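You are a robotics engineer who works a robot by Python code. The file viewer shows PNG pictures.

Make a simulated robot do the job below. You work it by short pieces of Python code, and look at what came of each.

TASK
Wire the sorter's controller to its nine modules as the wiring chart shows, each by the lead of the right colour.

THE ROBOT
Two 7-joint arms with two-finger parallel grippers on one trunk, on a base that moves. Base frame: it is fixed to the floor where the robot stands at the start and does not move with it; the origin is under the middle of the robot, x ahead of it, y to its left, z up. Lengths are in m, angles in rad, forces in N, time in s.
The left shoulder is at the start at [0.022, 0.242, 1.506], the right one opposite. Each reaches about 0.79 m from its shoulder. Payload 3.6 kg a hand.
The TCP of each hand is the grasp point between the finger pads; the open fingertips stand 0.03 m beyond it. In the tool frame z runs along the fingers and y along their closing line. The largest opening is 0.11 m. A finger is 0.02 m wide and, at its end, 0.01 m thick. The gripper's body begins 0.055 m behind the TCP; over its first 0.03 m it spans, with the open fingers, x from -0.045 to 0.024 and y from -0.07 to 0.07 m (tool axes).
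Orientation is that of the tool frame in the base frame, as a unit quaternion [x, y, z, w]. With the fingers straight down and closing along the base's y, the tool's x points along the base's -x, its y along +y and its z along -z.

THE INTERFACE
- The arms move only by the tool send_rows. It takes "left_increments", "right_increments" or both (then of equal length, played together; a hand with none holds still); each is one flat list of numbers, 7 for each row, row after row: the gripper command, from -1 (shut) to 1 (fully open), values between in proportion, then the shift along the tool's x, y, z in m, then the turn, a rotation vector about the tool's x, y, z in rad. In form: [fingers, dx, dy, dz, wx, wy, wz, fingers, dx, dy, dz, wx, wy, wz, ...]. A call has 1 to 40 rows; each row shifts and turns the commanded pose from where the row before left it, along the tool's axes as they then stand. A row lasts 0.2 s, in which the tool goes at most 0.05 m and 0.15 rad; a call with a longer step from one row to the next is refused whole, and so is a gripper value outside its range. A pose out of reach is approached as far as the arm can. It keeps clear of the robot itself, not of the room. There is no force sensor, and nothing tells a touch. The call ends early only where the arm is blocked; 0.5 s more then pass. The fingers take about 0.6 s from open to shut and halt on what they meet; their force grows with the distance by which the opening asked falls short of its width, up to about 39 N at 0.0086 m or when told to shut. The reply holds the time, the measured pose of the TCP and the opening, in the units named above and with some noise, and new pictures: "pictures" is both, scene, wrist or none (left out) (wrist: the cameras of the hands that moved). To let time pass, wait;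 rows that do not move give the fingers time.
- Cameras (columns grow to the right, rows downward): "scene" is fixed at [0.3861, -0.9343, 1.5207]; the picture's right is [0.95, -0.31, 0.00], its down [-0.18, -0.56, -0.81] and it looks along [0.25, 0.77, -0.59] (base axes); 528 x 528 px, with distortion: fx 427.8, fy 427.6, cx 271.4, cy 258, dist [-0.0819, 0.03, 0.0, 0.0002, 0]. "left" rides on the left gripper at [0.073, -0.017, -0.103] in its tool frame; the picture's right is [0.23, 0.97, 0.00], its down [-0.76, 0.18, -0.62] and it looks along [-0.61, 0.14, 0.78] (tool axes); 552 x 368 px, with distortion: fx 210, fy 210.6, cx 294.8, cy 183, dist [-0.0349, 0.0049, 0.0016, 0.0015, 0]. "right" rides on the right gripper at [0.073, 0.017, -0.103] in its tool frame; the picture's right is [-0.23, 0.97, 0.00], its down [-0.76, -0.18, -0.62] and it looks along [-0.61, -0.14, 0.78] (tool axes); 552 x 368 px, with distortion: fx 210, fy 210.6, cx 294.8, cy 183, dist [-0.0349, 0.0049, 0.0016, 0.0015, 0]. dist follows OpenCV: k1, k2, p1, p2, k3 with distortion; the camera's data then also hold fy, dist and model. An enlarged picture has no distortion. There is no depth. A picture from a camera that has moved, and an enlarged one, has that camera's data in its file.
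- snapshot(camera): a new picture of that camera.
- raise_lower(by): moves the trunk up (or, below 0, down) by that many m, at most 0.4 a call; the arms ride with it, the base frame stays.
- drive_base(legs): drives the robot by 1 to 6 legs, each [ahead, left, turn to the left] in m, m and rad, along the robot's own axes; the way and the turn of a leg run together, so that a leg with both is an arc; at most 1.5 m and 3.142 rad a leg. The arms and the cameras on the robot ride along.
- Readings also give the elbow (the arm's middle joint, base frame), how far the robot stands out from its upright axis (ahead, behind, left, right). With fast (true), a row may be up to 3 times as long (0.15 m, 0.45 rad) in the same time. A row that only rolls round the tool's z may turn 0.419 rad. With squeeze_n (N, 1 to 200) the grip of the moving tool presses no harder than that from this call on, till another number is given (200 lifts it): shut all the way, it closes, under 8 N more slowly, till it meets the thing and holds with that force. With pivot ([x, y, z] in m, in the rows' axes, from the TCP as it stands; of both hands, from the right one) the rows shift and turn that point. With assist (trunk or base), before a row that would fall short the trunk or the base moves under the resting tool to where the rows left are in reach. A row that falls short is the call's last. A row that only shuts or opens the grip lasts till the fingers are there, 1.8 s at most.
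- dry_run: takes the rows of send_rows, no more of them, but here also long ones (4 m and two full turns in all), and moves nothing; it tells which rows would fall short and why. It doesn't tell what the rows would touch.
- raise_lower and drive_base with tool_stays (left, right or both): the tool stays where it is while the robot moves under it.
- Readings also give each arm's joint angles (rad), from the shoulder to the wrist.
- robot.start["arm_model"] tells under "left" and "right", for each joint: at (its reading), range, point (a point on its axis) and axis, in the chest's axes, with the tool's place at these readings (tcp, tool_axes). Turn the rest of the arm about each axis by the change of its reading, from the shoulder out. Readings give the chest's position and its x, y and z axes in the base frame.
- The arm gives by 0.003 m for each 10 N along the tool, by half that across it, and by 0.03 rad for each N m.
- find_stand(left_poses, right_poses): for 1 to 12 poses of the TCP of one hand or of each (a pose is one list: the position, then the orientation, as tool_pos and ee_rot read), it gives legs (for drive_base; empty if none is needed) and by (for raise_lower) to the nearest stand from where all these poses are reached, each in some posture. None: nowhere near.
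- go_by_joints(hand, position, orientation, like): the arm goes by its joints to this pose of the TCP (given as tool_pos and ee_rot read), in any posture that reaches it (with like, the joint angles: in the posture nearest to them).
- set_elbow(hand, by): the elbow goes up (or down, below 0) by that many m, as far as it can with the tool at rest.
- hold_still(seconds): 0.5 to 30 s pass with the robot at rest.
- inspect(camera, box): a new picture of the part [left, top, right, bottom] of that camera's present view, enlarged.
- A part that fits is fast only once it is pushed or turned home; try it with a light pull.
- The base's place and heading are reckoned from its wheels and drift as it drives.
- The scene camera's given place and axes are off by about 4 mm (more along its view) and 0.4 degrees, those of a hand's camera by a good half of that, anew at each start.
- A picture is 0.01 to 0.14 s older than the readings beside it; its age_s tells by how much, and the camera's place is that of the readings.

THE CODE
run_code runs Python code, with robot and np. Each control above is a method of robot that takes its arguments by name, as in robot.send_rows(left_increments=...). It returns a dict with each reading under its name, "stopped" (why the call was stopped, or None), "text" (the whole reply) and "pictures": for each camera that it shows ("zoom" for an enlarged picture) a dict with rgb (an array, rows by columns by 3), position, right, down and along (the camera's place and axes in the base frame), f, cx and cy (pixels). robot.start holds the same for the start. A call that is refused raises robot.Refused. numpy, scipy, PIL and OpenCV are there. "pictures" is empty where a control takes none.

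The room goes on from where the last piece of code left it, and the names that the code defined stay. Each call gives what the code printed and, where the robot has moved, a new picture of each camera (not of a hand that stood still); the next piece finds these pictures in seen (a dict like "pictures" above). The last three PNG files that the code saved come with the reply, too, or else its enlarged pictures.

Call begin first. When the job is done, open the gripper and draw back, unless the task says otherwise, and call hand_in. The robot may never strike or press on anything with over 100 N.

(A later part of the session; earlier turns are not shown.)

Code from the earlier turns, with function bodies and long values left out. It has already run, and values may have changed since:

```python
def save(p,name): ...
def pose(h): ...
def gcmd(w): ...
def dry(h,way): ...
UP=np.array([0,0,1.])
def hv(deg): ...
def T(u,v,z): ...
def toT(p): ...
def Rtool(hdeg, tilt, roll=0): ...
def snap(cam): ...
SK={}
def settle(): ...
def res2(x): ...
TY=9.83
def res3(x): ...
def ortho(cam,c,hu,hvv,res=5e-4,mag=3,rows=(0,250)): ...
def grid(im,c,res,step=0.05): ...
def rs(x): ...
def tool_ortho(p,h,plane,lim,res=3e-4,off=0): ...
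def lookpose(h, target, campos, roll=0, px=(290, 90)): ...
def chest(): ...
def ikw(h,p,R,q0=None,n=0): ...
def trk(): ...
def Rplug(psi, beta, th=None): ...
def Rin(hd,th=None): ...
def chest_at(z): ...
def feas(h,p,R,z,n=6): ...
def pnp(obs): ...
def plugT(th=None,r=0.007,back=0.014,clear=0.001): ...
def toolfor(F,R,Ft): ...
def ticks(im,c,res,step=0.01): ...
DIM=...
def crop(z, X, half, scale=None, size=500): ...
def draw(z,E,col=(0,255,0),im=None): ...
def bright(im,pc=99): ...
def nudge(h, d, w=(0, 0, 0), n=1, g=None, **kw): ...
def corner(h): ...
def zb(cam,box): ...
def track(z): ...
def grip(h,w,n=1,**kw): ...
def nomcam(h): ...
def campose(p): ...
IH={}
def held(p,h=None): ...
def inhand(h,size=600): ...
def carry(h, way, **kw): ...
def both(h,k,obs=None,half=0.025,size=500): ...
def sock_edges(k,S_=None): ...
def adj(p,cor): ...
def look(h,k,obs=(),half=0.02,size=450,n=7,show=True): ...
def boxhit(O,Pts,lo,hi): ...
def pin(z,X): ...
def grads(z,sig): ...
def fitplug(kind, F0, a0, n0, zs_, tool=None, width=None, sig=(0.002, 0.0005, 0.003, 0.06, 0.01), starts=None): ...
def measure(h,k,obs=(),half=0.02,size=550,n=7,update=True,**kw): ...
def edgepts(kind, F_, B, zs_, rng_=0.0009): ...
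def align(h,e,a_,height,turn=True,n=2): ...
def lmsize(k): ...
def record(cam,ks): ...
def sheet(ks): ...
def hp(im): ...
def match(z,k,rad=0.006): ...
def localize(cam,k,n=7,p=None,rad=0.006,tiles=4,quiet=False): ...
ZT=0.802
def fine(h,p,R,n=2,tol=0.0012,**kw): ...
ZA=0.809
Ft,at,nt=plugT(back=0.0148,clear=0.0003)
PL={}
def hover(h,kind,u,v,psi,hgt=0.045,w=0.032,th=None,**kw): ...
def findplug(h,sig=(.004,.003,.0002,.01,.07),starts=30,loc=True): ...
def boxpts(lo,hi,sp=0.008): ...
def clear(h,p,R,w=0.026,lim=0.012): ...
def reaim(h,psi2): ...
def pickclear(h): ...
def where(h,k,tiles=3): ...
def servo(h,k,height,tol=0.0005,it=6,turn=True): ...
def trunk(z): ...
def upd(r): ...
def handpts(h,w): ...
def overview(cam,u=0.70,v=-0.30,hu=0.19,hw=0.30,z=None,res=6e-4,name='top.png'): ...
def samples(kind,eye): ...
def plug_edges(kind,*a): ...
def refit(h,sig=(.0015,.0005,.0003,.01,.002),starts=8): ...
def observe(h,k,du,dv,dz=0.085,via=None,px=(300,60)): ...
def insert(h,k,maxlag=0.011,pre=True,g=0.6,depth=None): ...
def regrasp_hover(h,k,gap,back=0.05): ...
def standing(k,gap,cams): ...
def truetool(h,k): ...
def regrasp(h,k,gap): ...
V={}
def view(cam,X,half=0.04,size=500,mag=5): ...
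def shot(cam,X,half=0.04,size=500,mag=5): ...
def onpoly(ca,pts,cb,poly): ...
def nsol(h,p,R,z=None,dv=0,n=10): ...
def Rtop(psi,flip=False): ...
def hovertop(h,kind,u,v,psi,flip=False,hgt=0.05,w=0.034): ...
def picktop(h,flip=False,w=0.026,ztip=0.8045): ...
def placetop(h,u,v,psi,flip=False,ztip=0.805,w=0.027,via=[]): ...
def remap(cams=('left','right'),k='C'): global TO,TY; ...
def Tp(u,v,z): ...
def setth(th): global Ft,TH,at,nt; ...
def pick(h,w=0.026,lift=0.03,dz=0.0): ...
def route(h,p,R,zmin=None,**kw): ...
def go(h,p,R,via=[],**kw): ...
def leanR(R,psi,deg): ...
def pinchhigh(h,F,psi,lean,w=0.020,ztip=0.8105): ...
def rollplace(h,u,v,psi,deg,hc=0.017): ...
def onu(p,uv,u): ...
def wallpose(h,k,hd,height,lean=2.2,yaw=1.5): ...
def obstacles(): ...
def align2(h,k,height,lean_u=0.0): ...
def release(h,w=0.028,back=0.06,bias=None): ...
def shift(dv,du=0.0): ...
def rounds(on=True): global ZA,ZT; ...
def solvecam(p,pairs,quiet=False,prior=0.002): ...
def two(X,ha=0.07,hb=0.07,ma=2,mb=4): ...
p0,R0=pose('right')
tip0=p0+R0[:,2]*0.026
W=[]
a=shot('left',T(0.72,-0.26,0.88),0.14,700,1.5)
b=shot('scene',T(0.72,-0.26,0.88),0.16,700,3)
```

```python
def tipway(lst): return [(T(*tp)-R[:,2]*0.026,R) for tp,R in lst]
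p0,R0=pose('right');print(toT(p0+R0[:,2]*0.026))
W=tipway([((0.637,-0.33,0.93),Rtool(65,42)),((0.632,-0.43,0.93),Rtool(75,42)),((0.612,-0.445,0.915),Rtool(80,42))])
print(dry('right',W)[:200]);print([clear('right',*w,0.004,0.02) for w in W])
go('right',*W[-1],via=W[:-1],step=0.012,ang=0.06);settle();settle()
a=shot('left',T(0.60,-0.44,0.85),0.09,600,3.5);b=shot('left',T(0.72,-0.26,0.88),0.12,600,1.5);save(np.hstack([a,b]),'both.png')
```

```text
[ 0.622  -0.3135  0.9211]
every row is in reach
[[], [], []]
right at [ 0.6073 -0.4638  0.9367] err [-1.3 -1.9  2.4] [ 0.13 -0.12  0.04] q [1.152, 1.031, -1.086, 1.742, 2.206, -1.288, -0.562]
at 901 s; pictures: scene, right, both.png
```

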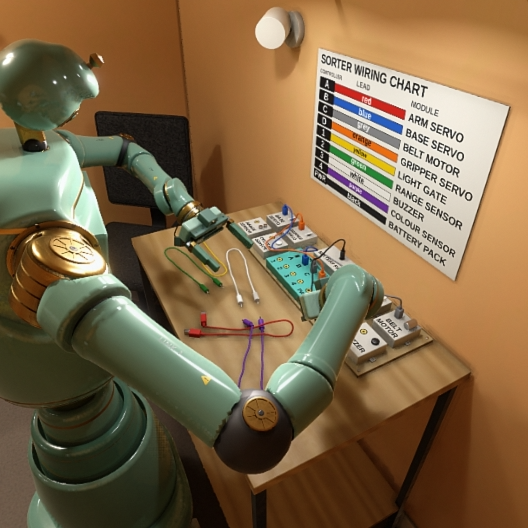

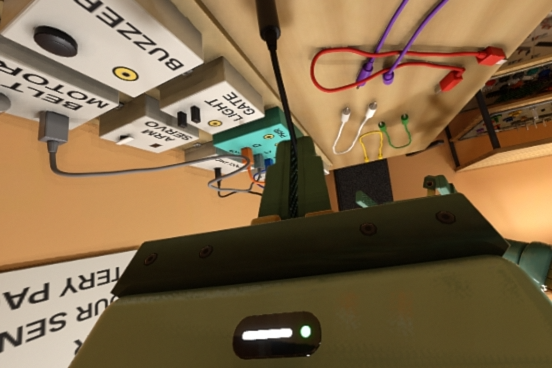

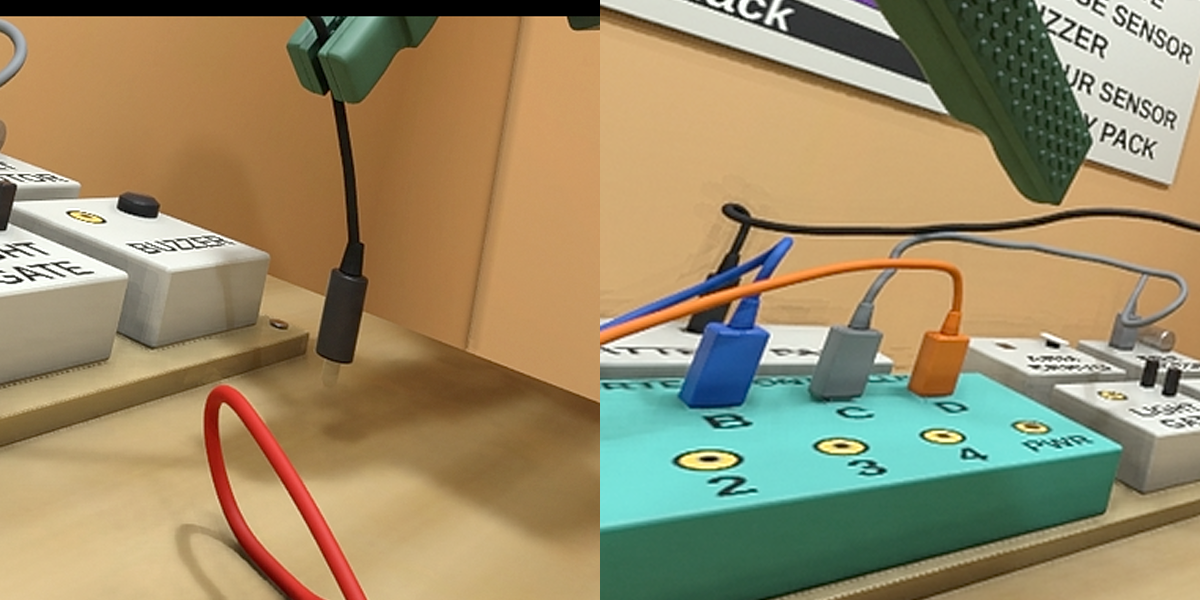

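```python
W=tipway([((0.612,-0.435,0.905),Rtool(80,38)),((0.615,-0.405,0.888),Rtool(78,28)),((0.618,-0.382,0.86),Rtool(75,15)),((0.620,-0.368,0.83),Rtool(72,3))])
print(dry('right',W)[:200]);print([clear('right',*w,0.004,0.02) for w in W])
go('right',*W[-1],via=W[:-1],step=0.008,ang=0.05);settle()
two(T(0.60,-0.43,0.815),ha=0.07,hb=0.08)
```

```text
every row is in reach
[[], [], [], []]
right at [ 0.6211 -0.369   0.8545] err [ 1.5  0.6 -1.5] [-0.48  0.    0.05] q [1.443, 0.515, -1.545, 1.569, 1.84, -1.691, 0.298]
at 905 s; pictures: scene, right, both.png
```

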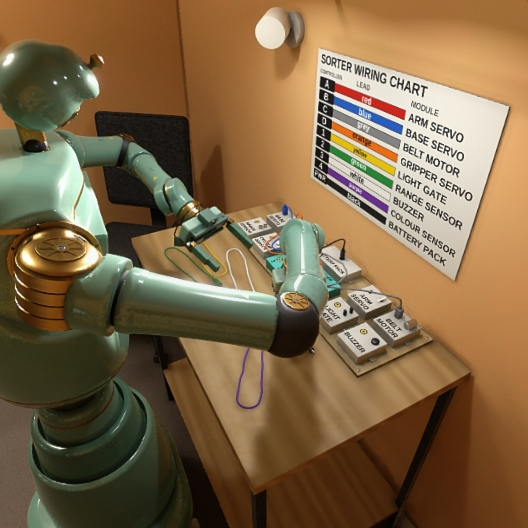

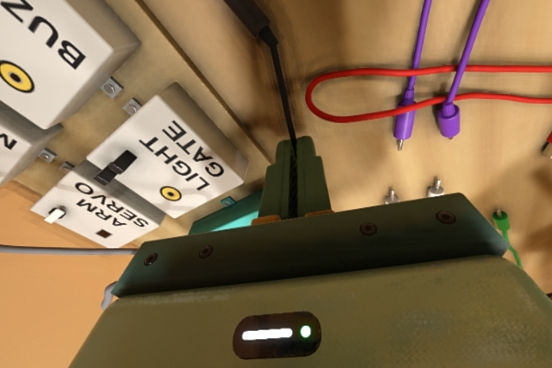

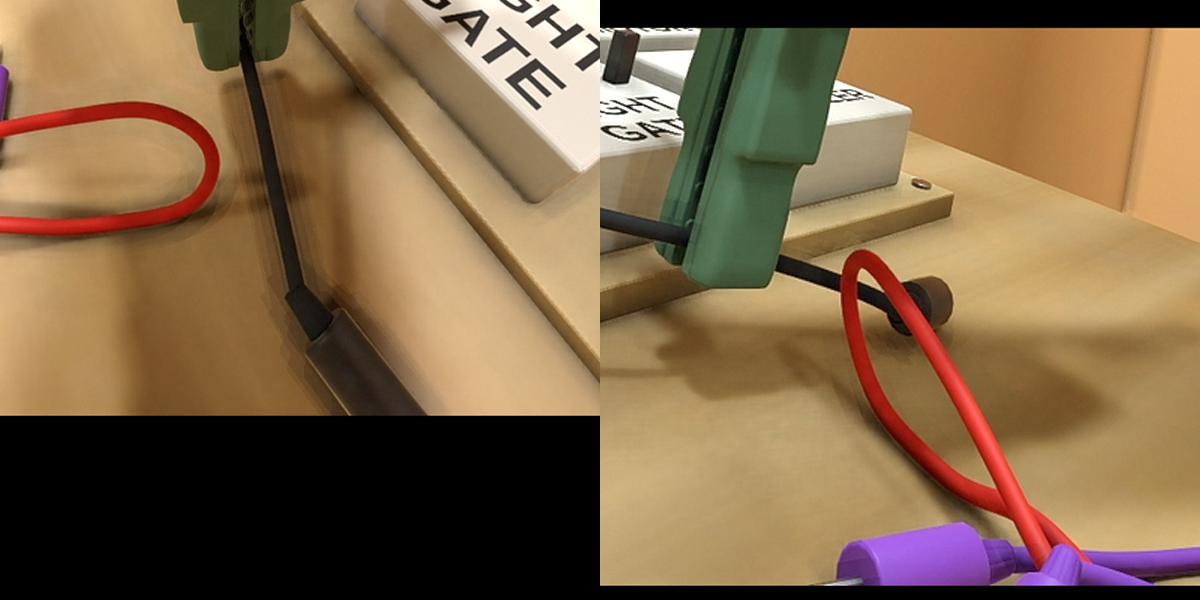

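```python
nudge('right',T(0,0,-0.008),n=3);settle()
grip('right',0.02,2);nudge('right',UP*0.07,n=7);settle()
route('right',T(0.54,-0.36,1.0),Rtool(60,5),g=1)
overview('right',u=0.52,v=-0.36,hu=0.17,hw=0.22,z=0.805,res=0.0005,name='top.png')
```

```text
right at [ 0.5419 -0.3582  1.0029] err [1.6 2.1 2.9] [ 0.4  -0.17  0.03] q [1.806, 0.66, -1.571, 2.025, 2.182, -1.806, 0.86]
at 915 s; pictures: scene, right, top.png
```

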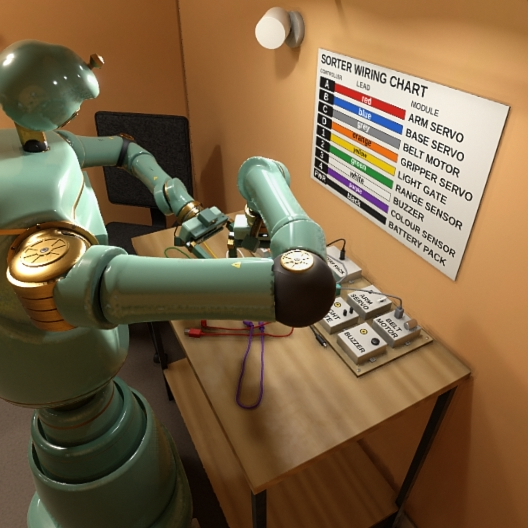

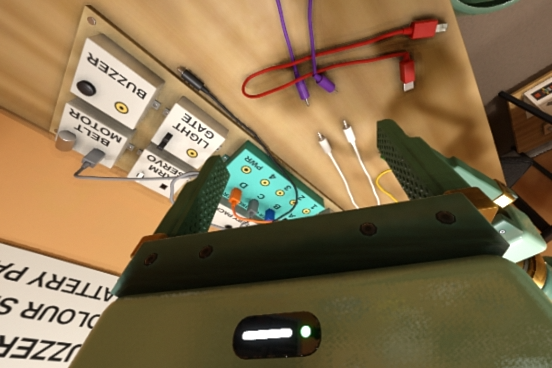

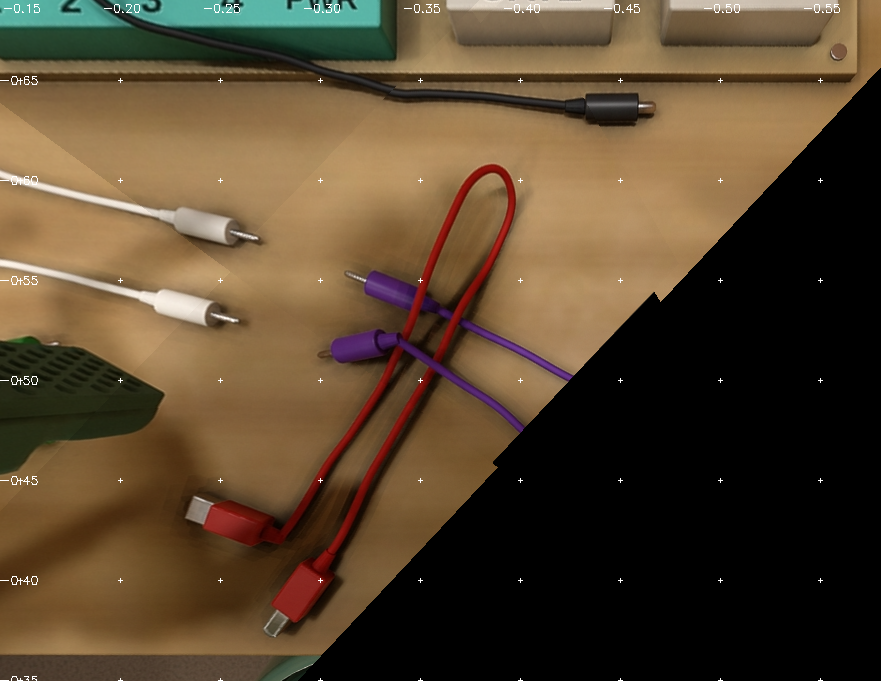

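```python
go('left',T(0.50,-0.05,1.02),Rtool(-60,40));settle()
print(ZA,ZT,DIM)
hovertop('right','jack',0.514,-0.306,102,flip=True,hgt=0.05,w=0.03)
```

```text
left at [ 0.4992 -0.0473  1.0194] err [-1.3  2.5 -0.6] [-0.54  0.06 -0.26] q [1.923, 1.37, -1.784, 2.473, 1.772, -0.956, 0.347]
0.8078 0.8011 {'sq': {'L': 0.026, 'W': 0.0133, 'H': 0.016, 'l': 0.0132, 'w': 0.012, 'h': 0.0085}, 'jack': {'L': 0.026, 'D': 0.0134, 'l': 0.012, 'd': 0.0035}, 'bar': {'L': 0.026, 'D': 0.0134, 'l': 0.01, 'd': 0.0051}, 'sq2': {'L': 0.026, 'W': 0.016, 'H': 0.0133, 'l': 0.0132, 'w': 0.0085, 'h': 0.012}}
right at [ 0.5164 -0.3228  0.8829] err [-0.  -3.1 -0.9] [-0.28  0.19 -0.23] q [1.48, 0.497, -1.588, 1.965, 1.902, -1.859, 0.265]
  fit 0.404 [-3.67  0.66 -0.06] [-0.2 -2.2]
  fit 0.404 [-3.67  0.65 -0.06] [-0.2 -2.2]
  fit 0.404 [-3.66  0.66 -0.05] [-0.1 -2.2]
plug [ 0.5141 -0.3097  0.8077] 99.8
at 922 s; pictures: scene, right, left, plug.png
```

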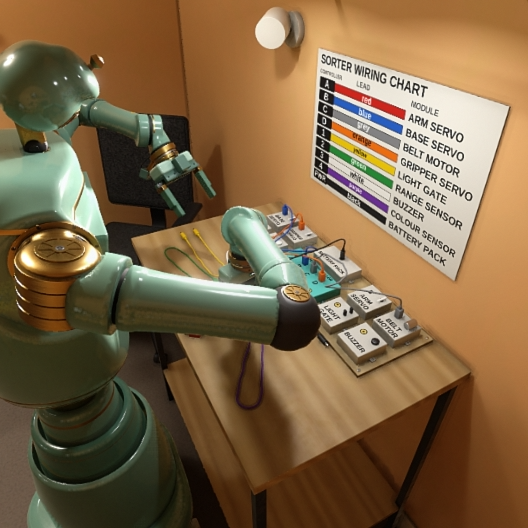

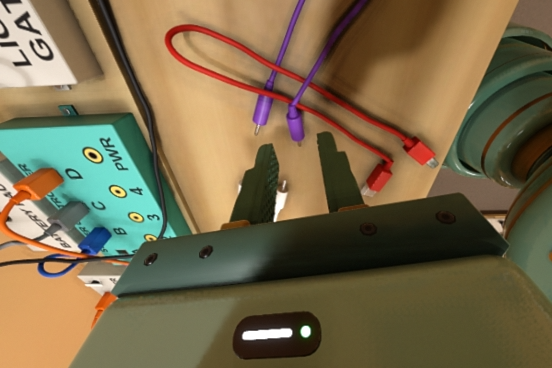

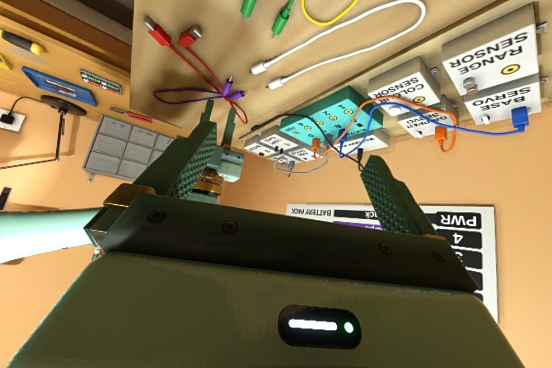

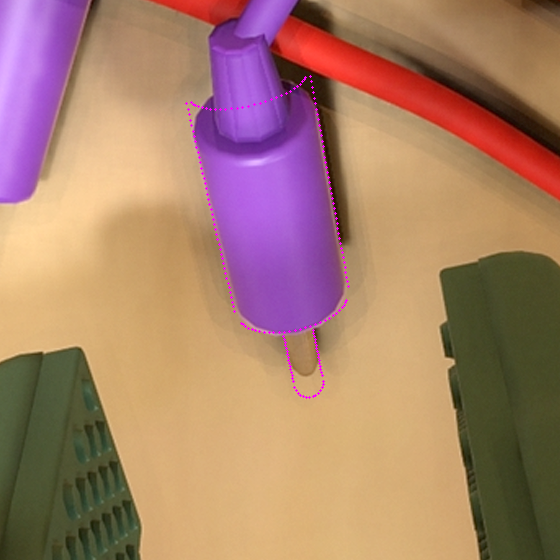

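```python
kind,F,psi=PL['right'];PL['right']=(kind,F+hv(TY+psi)*0.005,psi)
picktop('right',flip=True,w=0.022,ztip=0.8065)
nudge('right',UP*0.02,n=3);settle()
two(T(0.51,-0.34,0.83),ha=0.06,hb=0.1,ma=2,mb=4)
```

```text
[('fing', 'table', np.float64(6.4))]
right at [ 0.5162 -0.3188  0.8549] err [ 0.5 -0.1  0.4] [0.29 0.21 0.08] q [1.412, 0.483, -1.602, 1.93, 1.81, -1.812, 0.264]
width 0.0116 [ 0.5139 -0.3176  0.8357]
at 931 s; pictures: scene, right, both.png
```

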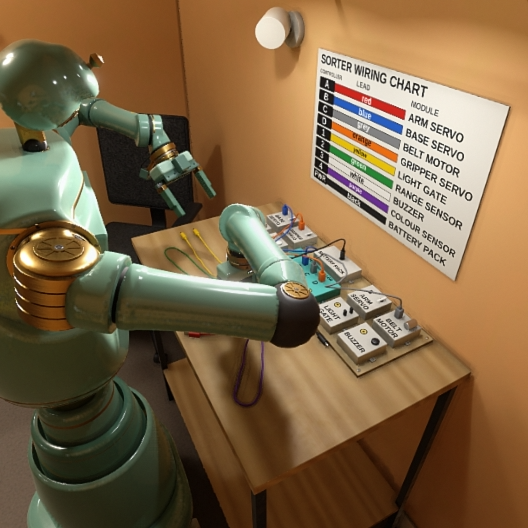

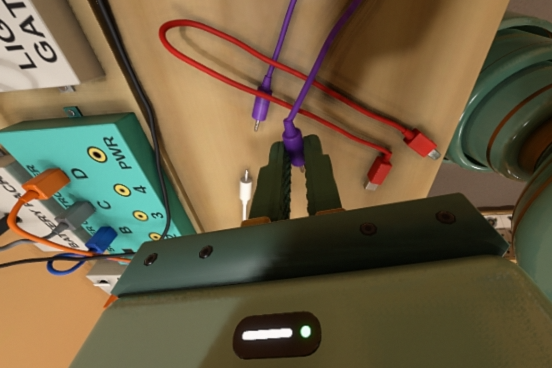

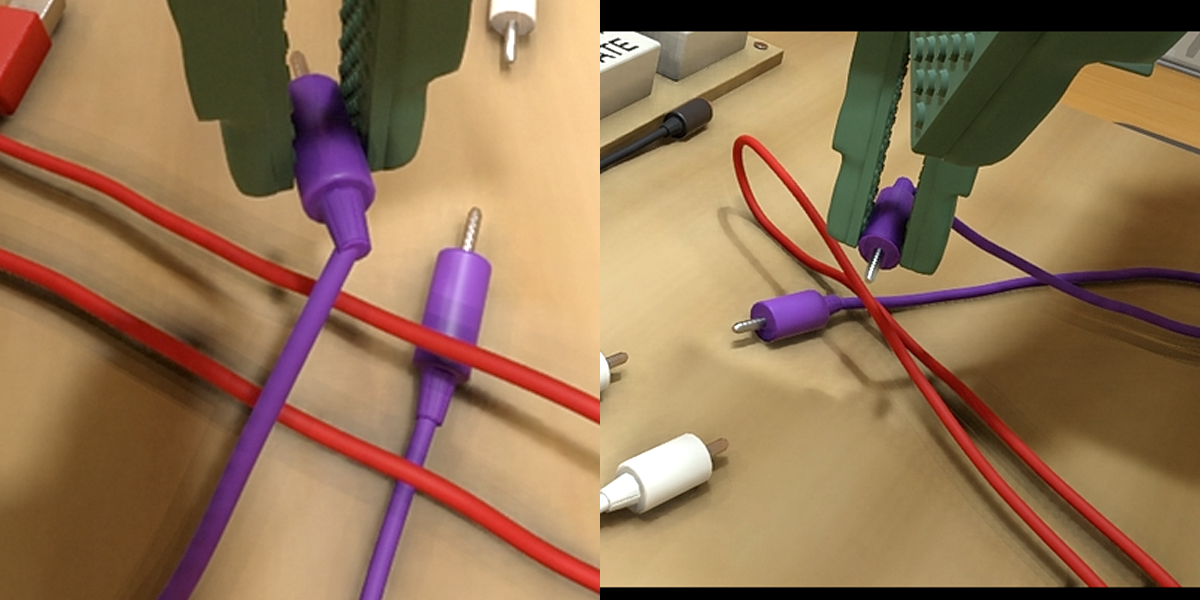

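```python
W=[(T(0.55,-0.38,0.905),Rtool(75,0)),(T(0.585,-0.46,0.90),Rtool(40,0)),(T(0.59,-0.53,0.885),Rtool(5,0)),(T(0.575,-0.565,0.865),Rtool(-20,0))]
print(dry('right',W)[:200]);print([clear('right',*w,0.012,0.02) for w in W])
go('right',*W[-1],via=W[:-1],step=0.02,ang=0.12);settle()
save(snap('scene'),'s.png')
a=shot('right',T(0.52,-0.55,0.81),0.08,600,1.5);b=shot('left',T(0.52,-0.42,0.81),0.2,600,2);save(np.hstack([a,b]),'both.png')
```

```text
every row is in reach
[[], [], [], []]
right at [ 0.5737 -0.5661  0.8642] err [-1.1 -1.3 -0.8] [ 0.22 -0.13 -0.38] q [1.524, 1.051, -1.656, 1.794, 1.878, -1.59, 1.573]
at 935 s; pictures: scene, right, s.png, both.png
```

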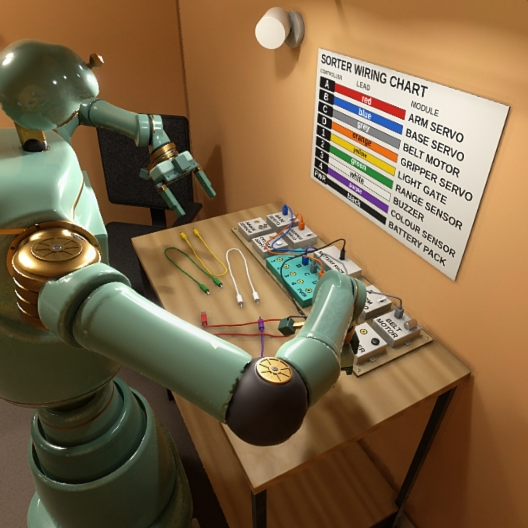

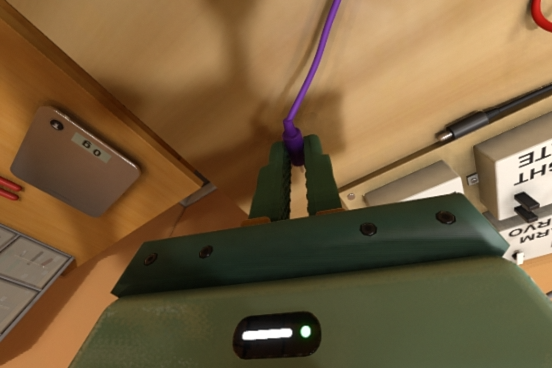

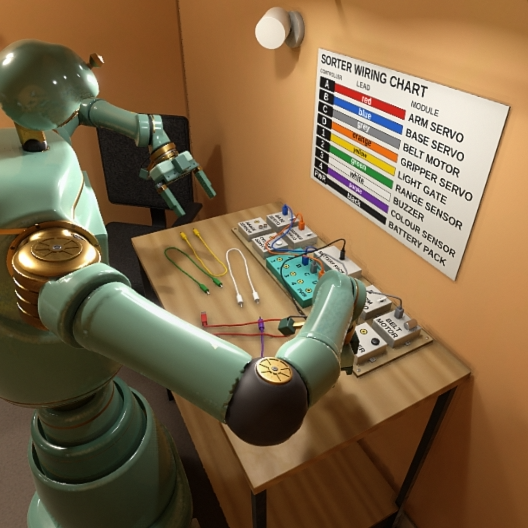

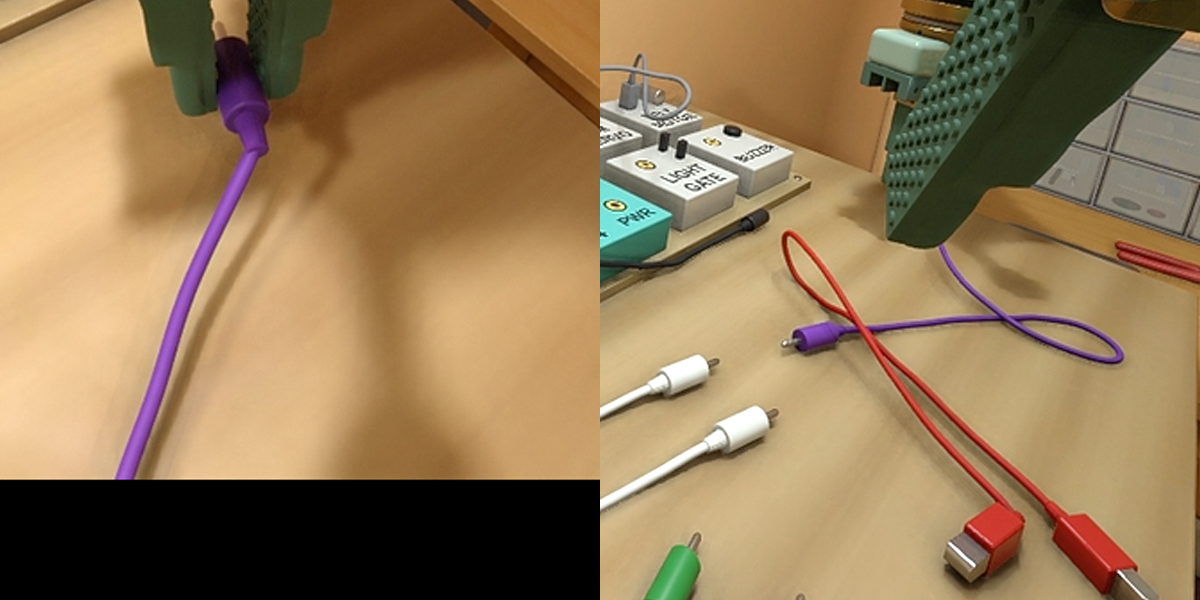

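```python
go('right',T(0.575,-0.565,0.8395),Rtool(-20,0),step=0.006);settle()
grip('right',0.024,2);nudge('right',UP*0.06,n=5);settle()
route('right',T(0.47,-0.33,0.93),Rtool(70,25),g=gcmd(0.04))
a=shot('right',T(0.415,-0.27,0.81),0.05,600,2.5);b=shot('left',T(0.415,-0.27,0.81),0.05,600,5);save(np.hstack([a,b]),'both.png')
overview('right',u=0.50,v=-0.40,hu=0.15,hw=0.24,z=0.805,res=0.0005,name='top.png')
```

```text
right at [ 0.5754 -0.5654  0.8416] err [ 0.5 -0.4  2.1] [ 0.11 -0.01  0.19] q [1.471, 1.025, -1.66, 1.758, 1.822, -1.534, 1.538]
right at [ 0.4712 -0.3331  0.9276] err [ 1.8 -2.9 -2.4] [-0.08 -0.21 -0.1 ] q [1.351, 0.838, -1.426, 2.368, 1.593, -1.461, 0.695]
at 945 s; pictures: scene, right, both.png, top.png
```

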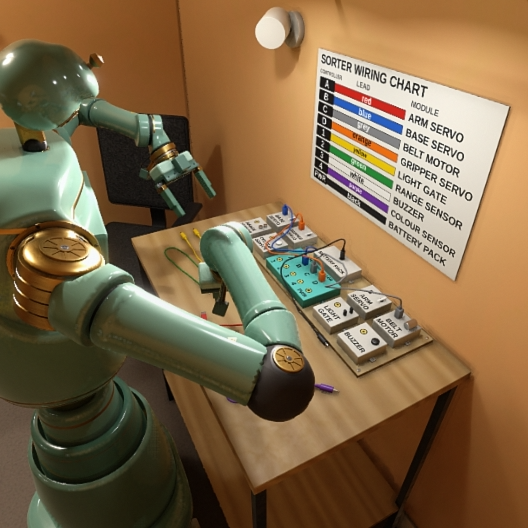

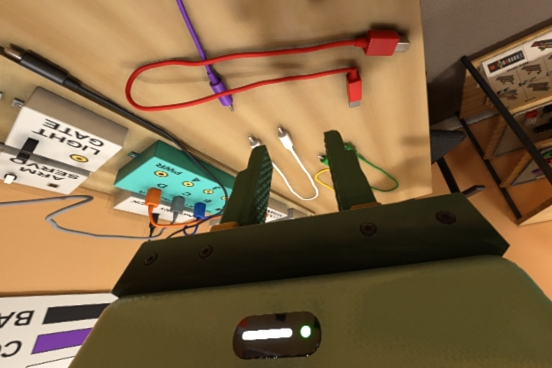

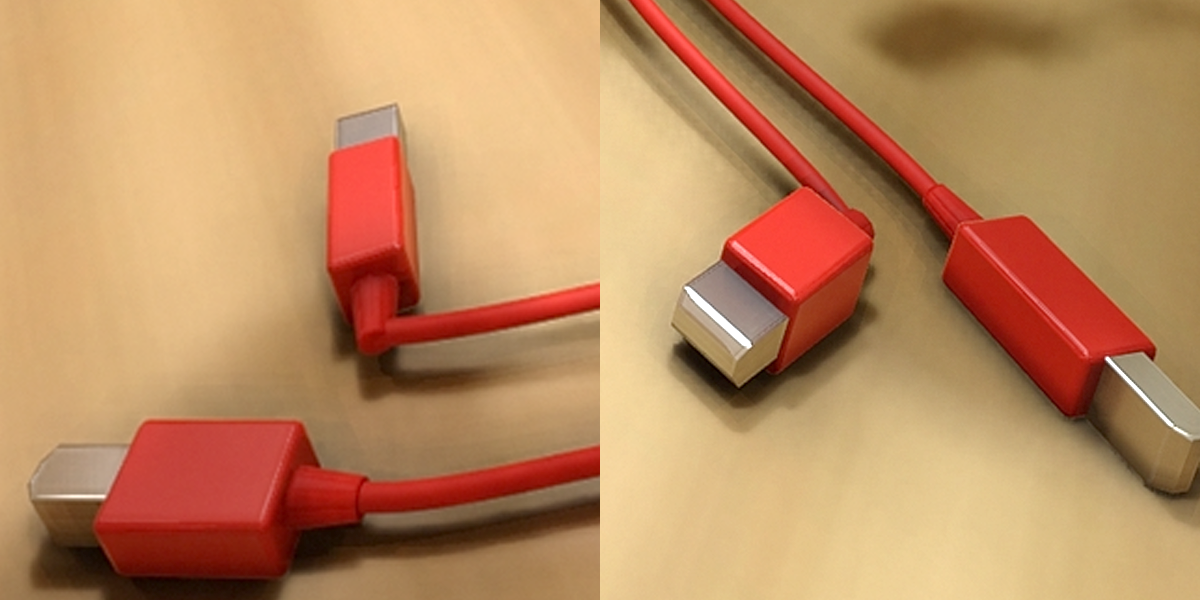

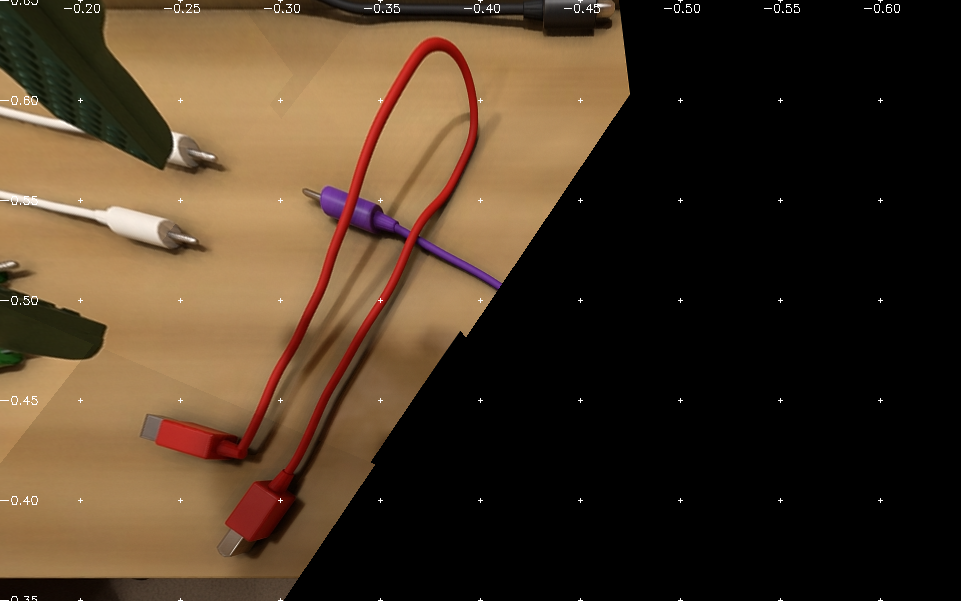

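```python
F=T(0.386,-0.28,0.8078)
for psi in (148,130,110,90):
  R=Rplug(psi,0);p=toolfor(F,R,Ft)
  for h in('right','left'):
    out=[]
    for z in(1.17,1.27,1.37):
        for dv in(0,-0.15,-0.3,0.15):
            s=nsol(h,p,R,z=z,dv=dv,n=6)
            if s: out.append((z,dv,np.round(s[0],1).tolist()))
    print(psi,h,out[:4],len(out))
for h in('right','left'): print(h,[j['range'] for j in robot.start['arm_model'][h]['joints']] if 'joints' in robot.start['arm_model'][h] else robot.start['arm_model'][h].keys())
```

```text
148 right [(1.17, 0, [0.6, 0.4, -0.8, 1.7, 2.5, -2.4, 2.5]), (1.17, -0.15, [0.5, -0.2, -0.6, 1.4, 2.2, -2.8, 2.8]), (1.17, 0.15, [1.0, 0.9, -1.3, 1.7, 2.6, -2.0, 1.9]), (1.27, 0, [0.5, 0.2, -0.7, 1.3, 2.2, -2.4, 2.1])] 7
148 left [(1.17, -0.3, [1.3, 0.6, -1.8, 1.7, 2.8, -2.6, 1.8]), (1.27, -0.15, [1.0, 0.0, -1.6, 1.0, 2.6, -2.6, 1.6]), (1.27, -0.3, [1.0, 0.5, -1.6, 1.3, 2.5, -2.6, 1.5]), (1.37, -0.3, [0.8, 0.2, -1.4, 0.6, 1.9, -2.3, 0.9])] 4
130 right [(1.17, 0.15, [1.6, 1.0, -2.2, 1.8, 2.8, -1.2, 1.4]), (1.27, 0, [0.3, 0.1, -0.4, 1.5, 2.0, -2.4, 2.3]), (1.27, -0.15, [0.7, 0.2, -1.3, 1.2, 2.1, -1.4, 2.0]), (1.27, 0.15, [0.4, 0.7, -0.8, 1.4, 2.3, -2.0, 1.8])] 7
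130 left [(1.17, -0.3, [1.3, 0.5, -1.9, 1.8, 2.8, -2.7, 1.8]), (1.27, -0.15, [1.1, -0.1, -1.9, 1.0, 2.5, -2.5, 1.4]), (1.27, -0.3, [1.0, 0.4, -1.7, 1.4, 2.5, -2.8, 1.6]), (1.37, -0.3, [0.4, -0.0, -0.5, 0.8, 1.0, -2.7, 0.8])] 4
110 right [(1.17, -0.3, [0.3, -0.3, -0.8, 1.5, 1.3, -1.7, 2.6]), (1.17, 0.15, [0.0, 0.7, -0.1, 2.0, 2.3, -2.1, 2.3]), (1.27, 0, [0.2, 0.5, -0.7, 1.7, 1.9, -1.5, 2.1]), (1.27, -0.15, [0.0, -0.3, -0.2, 1.5, 1.3, -2.1, 2.2])] 8
110 left [(1.17, -0.15, [1.5, -0.1, -2.1, 1.6, 2.8, -2.5, 1.6]), (1.17, -0.3, [1.4, 0.4, -2.0, 2.0, 2.7, -2.8, 1.8]), (1.27, -0.15, [1.1, -0.1, -2.0, 1.1, 2.5, -2.7, 1.4]), (1.27, -0.3, [1.0, 0.4, -1.9, 1.6, 2.4, -2.8, 1.5])] 5
90 right [(1.17, 0, [0.8, 1.0, -1.4, 2.3, 1.4, -0.6, 2.6]), (1.17, -0.15, [0.2, 0.2, -0.8, 2.1, 1.2, -1.4, 2.8]), (1.17, -0.3, [0.1, -0.3, -0.8, 1.7, 0.8, -1.5, 2.7]), (1.17, 0.15, [-0.1, 1.2, -0.4, 2.1, 2.2, -1.0, 1.9])] 11
90 left [(1.17, -0.3, [1.4, 0.3, -2.2, 2.1, 2.6, -2.8, 1.7]), (1.27, -0.3, [1.1, 0.3, -2.1, 1.7, 2.2, -2.7, 1.3]), (1.37, -0.15, [0.4, -0.3, -1.1, 0.6, 0.7, -2.5, 0.5]), (1.37, -0.3, [0.2, 0.2, -1.0, 1.2, 0.7, -2.6, 0.4])] 4
right dict_keys(['at', 'range', 'point', 'axis', 'slides', 'tcp', 'tool_axes'])
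left dict_keys(['at', 'range', 'point', 'axis', 'slides', 'tcp', 'tool_axes'])
at 945 s; pictures: none, as the robot has not moved
```

```python
print(np.round(robot.start['arm_model']['right']['range'],2).tolist())
X=T(0.78,-0.38,0.88)
p_,R_=lookpose('right',X,X+T(-0.27,0.0,0.20),roll=180,px=(300,70))
print(toT(p_),clear('right',p_,R_,0.11,0.03))
route('right',p_,R_,g=1)
a=shot('right',X,0.15,700,1.7);b=shot('scene',X,0.15,700,3.2);save(np.hstack([a,b]),'both.png')
```

```text
[[-1.15, 2.97], [-0.4, 2.57], [-2.57, 2.57], [0.03, 2.51], [-2.86, 2.86], [-2.86, 2.86], [-3.0, 3.0]]
[ 0.6338 -0.3952  1.0542] []
right at [ 0.6365 -0.3923  1.0555] err [2.1 3.3 1.3] [ 0.17  0.29 -0.28] q [1.703, 0.745, -1.44, 2.143, 1.456, -1.815, 1.929]
at 949 s; pictures: scene, right, both.png
```

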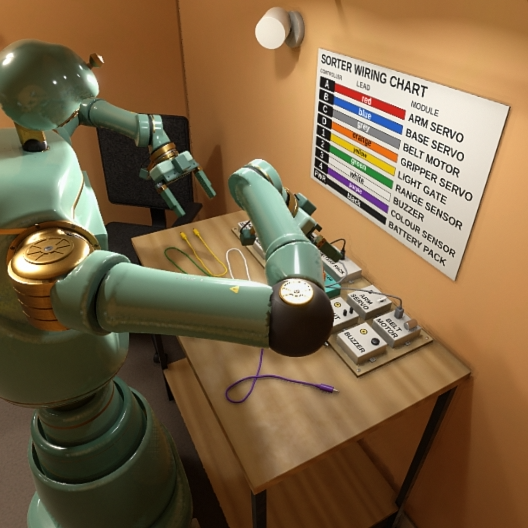

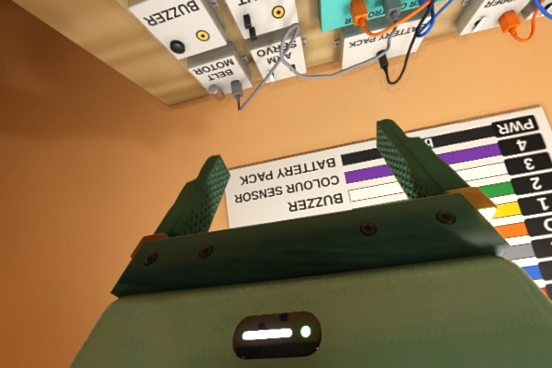

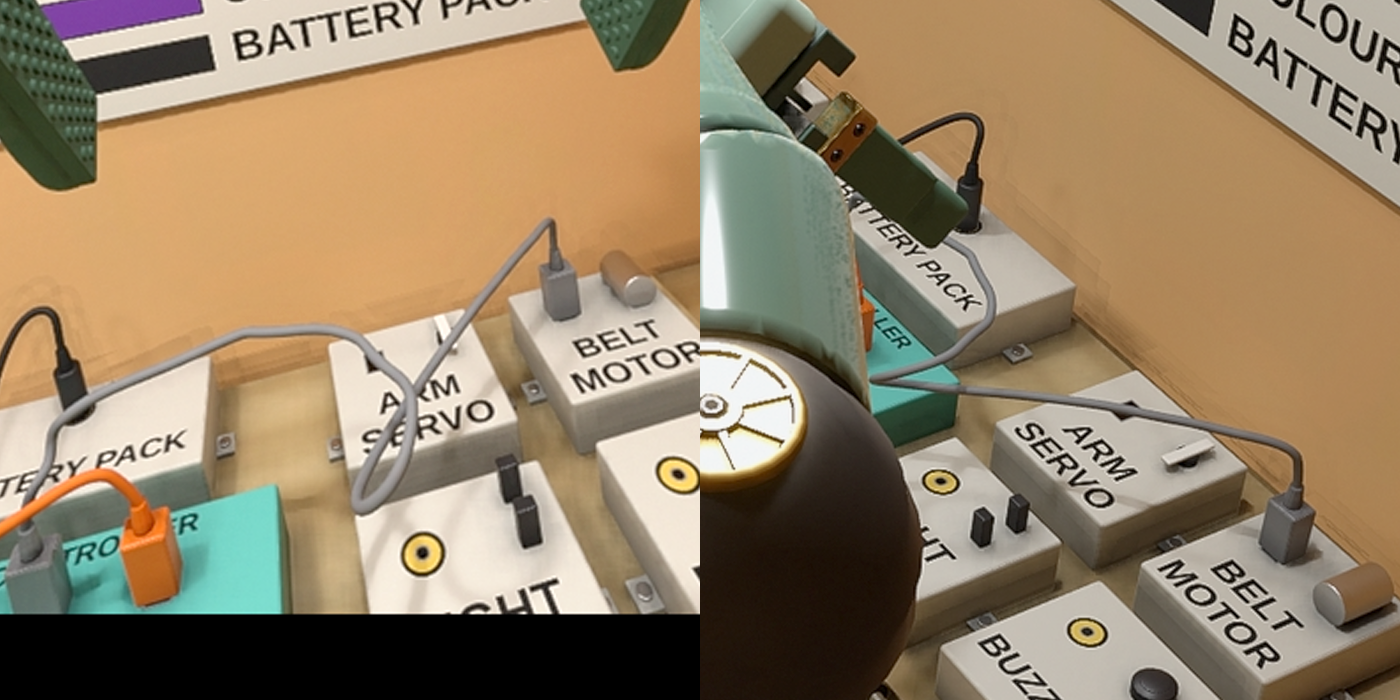

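```python
print('belt side')
P=onpoly(V['right'],[(549,222),(520,258),(470,322),(420,382),(380,445),(357,495)],V['scene'],[(597,480),(590,450),(560,435),(480,418),(380,402),(280,392),(175,381)])
print('C side')
Q=onpoly(V['right'],[(385,490),(405,450),(412,400),(385,360),(340,332),(270,331),(210,345)],V['scene'],[(175,381),(210,370),(250,353),(285,328),(291,300),(280,268),(262,250),(245,240)])
```

```text
belt side
(549, 222) [ 0.814 -0.488  0.893] 0.0
(520, 258) [ 0.777 -0.46   0.904] 0.0
(470, 322) [ 0.754 -0.429  0.898] 0.0
(420, 382) [ 0.744 -0.404  0.886] 0.0001
(380, 445) [ 0.725 -0.384  0.882] 0.0002
(357, 495) [ 0.705 -0.373  0.886] 0.0001
C side
(385, 490) [ 0.69  -0.382  0.9  ] 0.0001
(405, 450) [ 0.693 -0.39   0.908] 0.0
(412, 400) [ 0.704 -0.396  0.915] 0.0001
(385, 360) [ 0.725 -0.391  0.914] 0.0001
(340, 332) [ 0.745 -0.378  0.914] 0.0001
(270, 331) [ 0.76  -0.351  0.911] 0.0
(210, 345) [ 0.758 -0.329  0.913] 0.0003
at 949 s; pictures: none, as the robot has not moved
```

```python
route('right',T(0.52,-0.36,1.0),Rtool(60,10),g=gcmd(0.03))
trunk(1.28)
print(hover('right','sq2',0.386,-0.280,148,hgt=0.05,w=0.03))
```

```text
right at [ 0.5181 -0.3614  1.0007] err [-1.6 -1.7  0.7] [ 0.21 -0.07 -0.02] q [1.665, 0.735, -1.422, 2.162, 2.101, -1.836, 0.935]
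chest [ 0.1356 -0.2315  1.2772]
right at [ 0.4128 -0.297   0.878 ] err [-1.8  0.5  1.5] [ 0.17  0.08 -0.01] q [1.114, 0.443, -1.735, 1.375, 2.604, -1.532, 1.655]
  fit 0.532 [-2.85  4.46 -0.06] [-0.1 -3.1]
  fit 0.532 [-2.86  4.46 -0.03] [-0.1 -3. ]
  fit 0.532 [-2.85  4.46 -0.08] [-0.1 -3.1]
plug [ 0.3861 -0.2853  0.8077] 144.9
True
at 961 s; pictures: scene, right, plug.png
```

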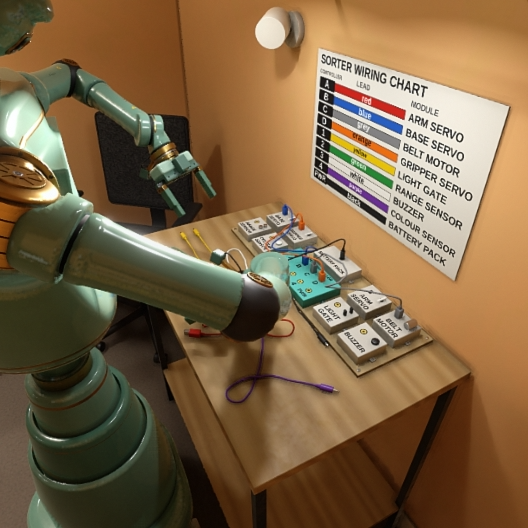

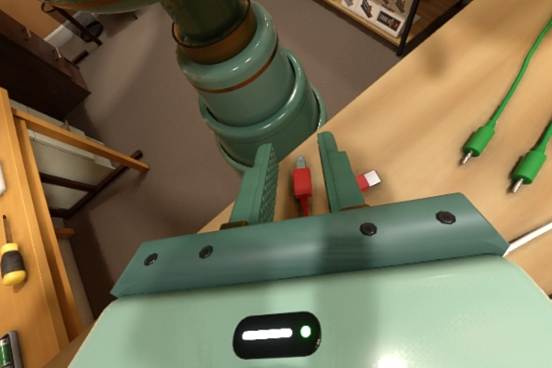

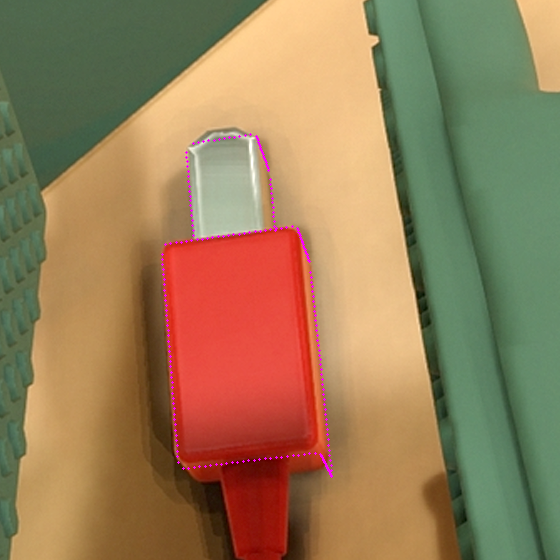

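```python
print(pickclear('right'))
pick('right',w=0.028)
```

```text
[('fing', 'table', np.float64(1.4))]
right at [ 0.4146 -0.3062  0.8439] err [ 1.3 -1.4 -0.6] [-0.04  0.03  0.13] q [1.045, 0.44, -1.723, 1.288, 2.571, -1.494, 1.588]
FEW LANDMARKS right []
corner z 0.8019 off [-1.4  1.8  0. ]
FEW LANDMARKS right []
corner z 0.8008 [ 0.  -0.3 -0.1]
width 0.0146 0.0146
  fit 0.641 [-0.5  -0.34 -0.4 ] [0.3 0.1]
  fit 0.641 [-0.49 -0.33 -0.4 ] [0.5 0.1]
  fit 0.640 [-0.5  -0.33 -0.41] [0.2 0.1]
in hand a,y,n [14.3  0.3  6.6]
at 971 s; pictures: scene, right, held.png
```

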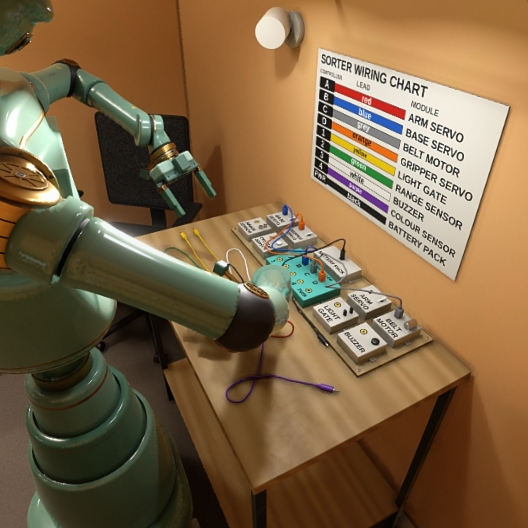

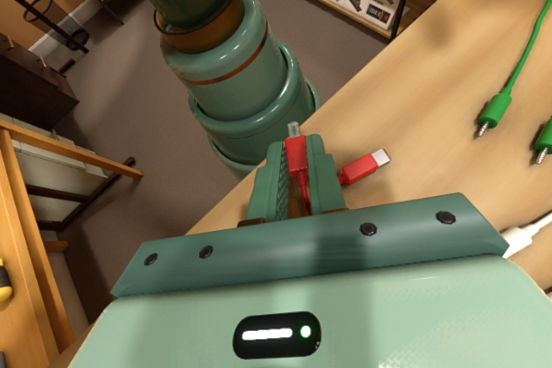

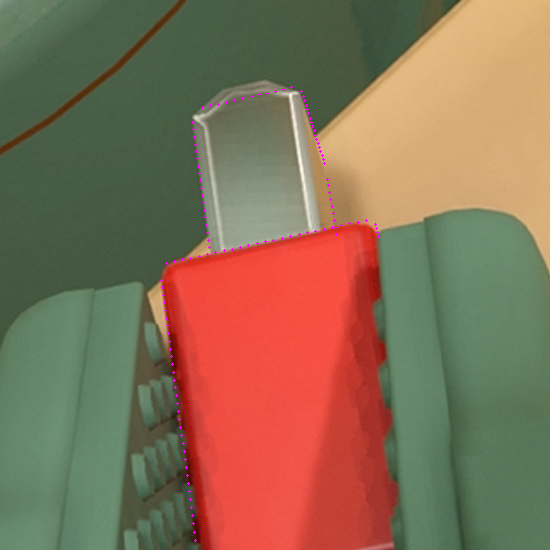

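```python
way=[(T(0.40,-0.29,0.90),147,5),(T(0.47,-0.32,0.98),155,40),(T(0.60,-0.37,1.0),175,80)]
print(carry('right',way,test=True)[:300])
carry('right',way,step=0.03)
save(snap('left'),'l.png')
```

```text
every row is in reach
right at [ 0.5876 -0.3681  1.0382] err [0.1 1.1 2.3] [ 0.16 -0.09 -0.22] q [1.672, 0.59, -1.824, 1.969, 1.506, -1.566, 2.026]
at 976 s; pictures: scene, right, l.png
```

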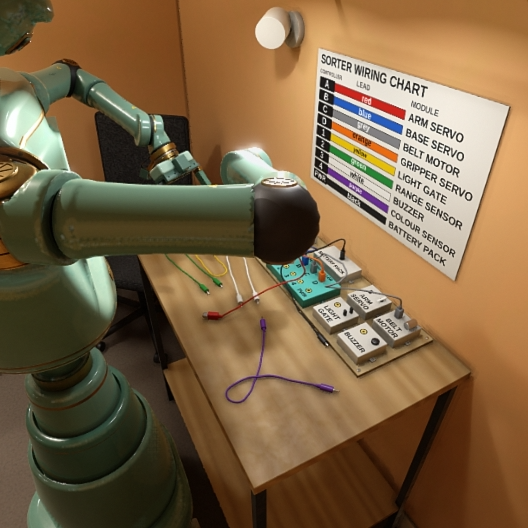

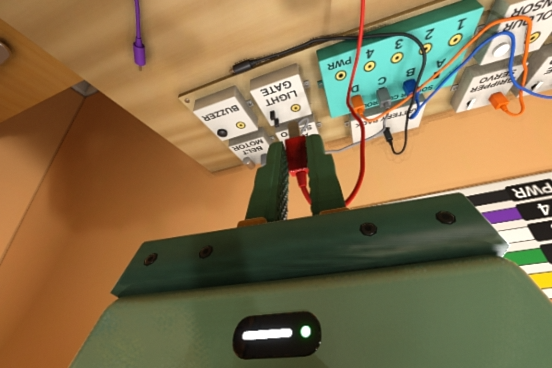

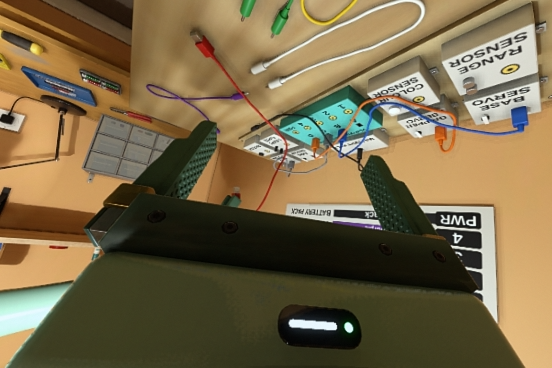

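```python
trunk(1.12)
s=toT(SK['arm']);print(s)
way=[(T(0.72,-0.39,0.975),180,90),(T(s[0],s[1],0.94),180,90)]
print(carry('right',way,test=True)[:300])
R=Rin(0);print(clear('right',SK['arm']-R@IH['right'][1],R,0.016,0.02))
carry('right',way,step=0.02)
print(observe('left','arm',-0.18,0.27,0.15))
```

```text
chest [ 0.1825 -0.2331  1.1201]
[ 0.8207 -0.3902  0.8375]
every row is in reach
[('fing', 'armm', np.float64(4.2)), ('fing', 'armknob', np.float64(6.7))]
right at [ 0.8045 -0.3892  0.9709] err [ 2.3  1.8 -2.2] [-0.01 -0.05  0.15] q [1.806, 0.456, -1.566, 1.356, 1.506, -1.429, 1.368]
left at [ 0.7181 -0.218   0.9968] err [-2.6  0.4 -0.9] [ 0.5  -0.02  0.17] q [1.789, 0.639, -1.642, 1.716, 1.588, -0.545, 0.295]
{'stopped': None, 'text': "clock: 985.2\nleft_tool_pos: [0.7448, -0.0922, 0.9968]\nleft_ee_rot: [0.355, 0.794, -0.212, 0.446]\nleft_width: 0.1098\nleft_joint angles: [1.789, 0.639, -1.642, 1.716, 1.588, -0.545, 0.295]\nleft_elbow: [0.4474, 0.2455, 1.1157]\nright_tool_pos: [0.8588, -0.2463, 0.9709]\nright_ee_rot: [-0.082, 0.95, 0.026, 0.3]\nright_width: 0.0146\nright_joint angles: [1.805, 0.457, -1.566, 1.356, 1.506, -1.429, 1.37]\nright_elbow: [0.579, -0.5012, 1.123]\nleft joints allow a turn about the tool's z of: [3.316, -2.618]\ntrunk travel left (down, up): [-0.235, 0.528]\nrobot x, y, heading: [0.146, -0.2104, 0.148]\nstands out: [0.726, 0.324, 0.47, 0.419]\nchest position: [0.2202, -0.198, 1.1207]\nchest axes: [[0.9661, 0.1447, -0.2139], [-0.1481, 0.989, 0.0], [0.2115, 0.0317, 0.9769]]", 'clock': 985.2, 'left_tool_pos': [0.7448, -0.0922, 0.9968], 'left_ee_rot': [0.355, 0.794, -0.212, 0.446], 'left_width': 0.1098, 'left_joint angles': [1.789, 0.639, -1.642, 1.716, 1.588, -0.545, 0.295], 'left_elbow': [0.4474, 0.2455, 1.1157], 'right_tool_pos': [0.8588, -0.2463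, 0.9709], 'right_ee_rot': [-0.082, 0.95, 0.026, 0.3], 'right_width': 0.0146, 'right_joint angles': [1.805, 0.457, -1.566, 1.356, 1.506, -1.429, 1.37], 'right_elbow': [0.579, -0.5012, 1.123], "left joints allow a turn about the tool's z of": [3.316, -2.618], 'trunk travel left (down, up)': [-0.235, 0.528], 'robot x, y, heading': [0.146, -0.2104, 0.148], 'stands out': [0.726, 0.324, 0.47, 0.419], 'chest position': [0.2202, -0.198, 1.1207], 'chest axes': [[0.9661, 0.1447, -0.2139], [-0.1481, 0.989, 0.0], [0.2115, 0.0317, 0.9769]], 'pictures': {}}
at 986 s; pictures: scene, right, left
```

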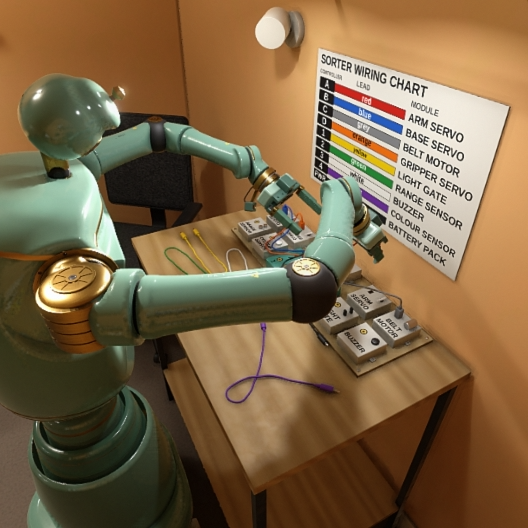

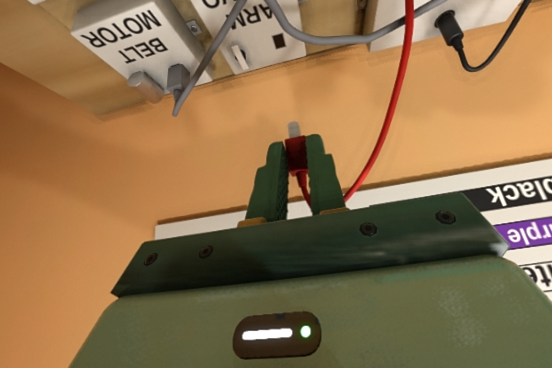

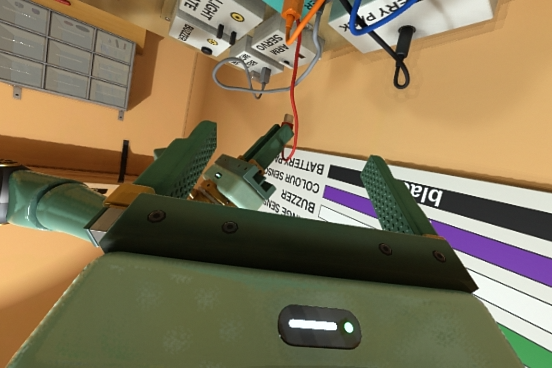

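```python
carry('right',[(SK['arm']+UP*0.033,180,90)],step=0.01)
e=measure('right','arm',['left'],sig=(.0015,.0005,.0015,.04,.003),starts=6)
```

```text
right at [ 0.8007 -0.3927  0.9043] err [-0.8 -2.3  0.7] [-0.11  0.08 -0.36] q [1.693, 0.456, -1.616, 1.347, 1.361, -1.307, 1.393]
  loc right 5 shift [-0.4 -0.8 -0.1] turn [-0.07  0.01  0.15] px 0.23
  loc left 7 shift [-1.8  1.2  0.6] turn [-0.17 -0.04  0.17] px 0.21
  fit 0.469 [ 0.84  0.19 -1.16] [1.8 0. ]
  fit 0.468 [ 0.85  0.21 -1.17] [ 1.9 -0. ]
  fit 0.465 [ 0.84  0.2  -1.16] [1.9 0. ]
tip - socket [-1.07 -1.15 20.12] axis [-0.041 -0.003 -0.999] | in hand a,n from corner 15.1 5.5 pitch 2.2
at 988 s; pictures: scene, right, both.png
```

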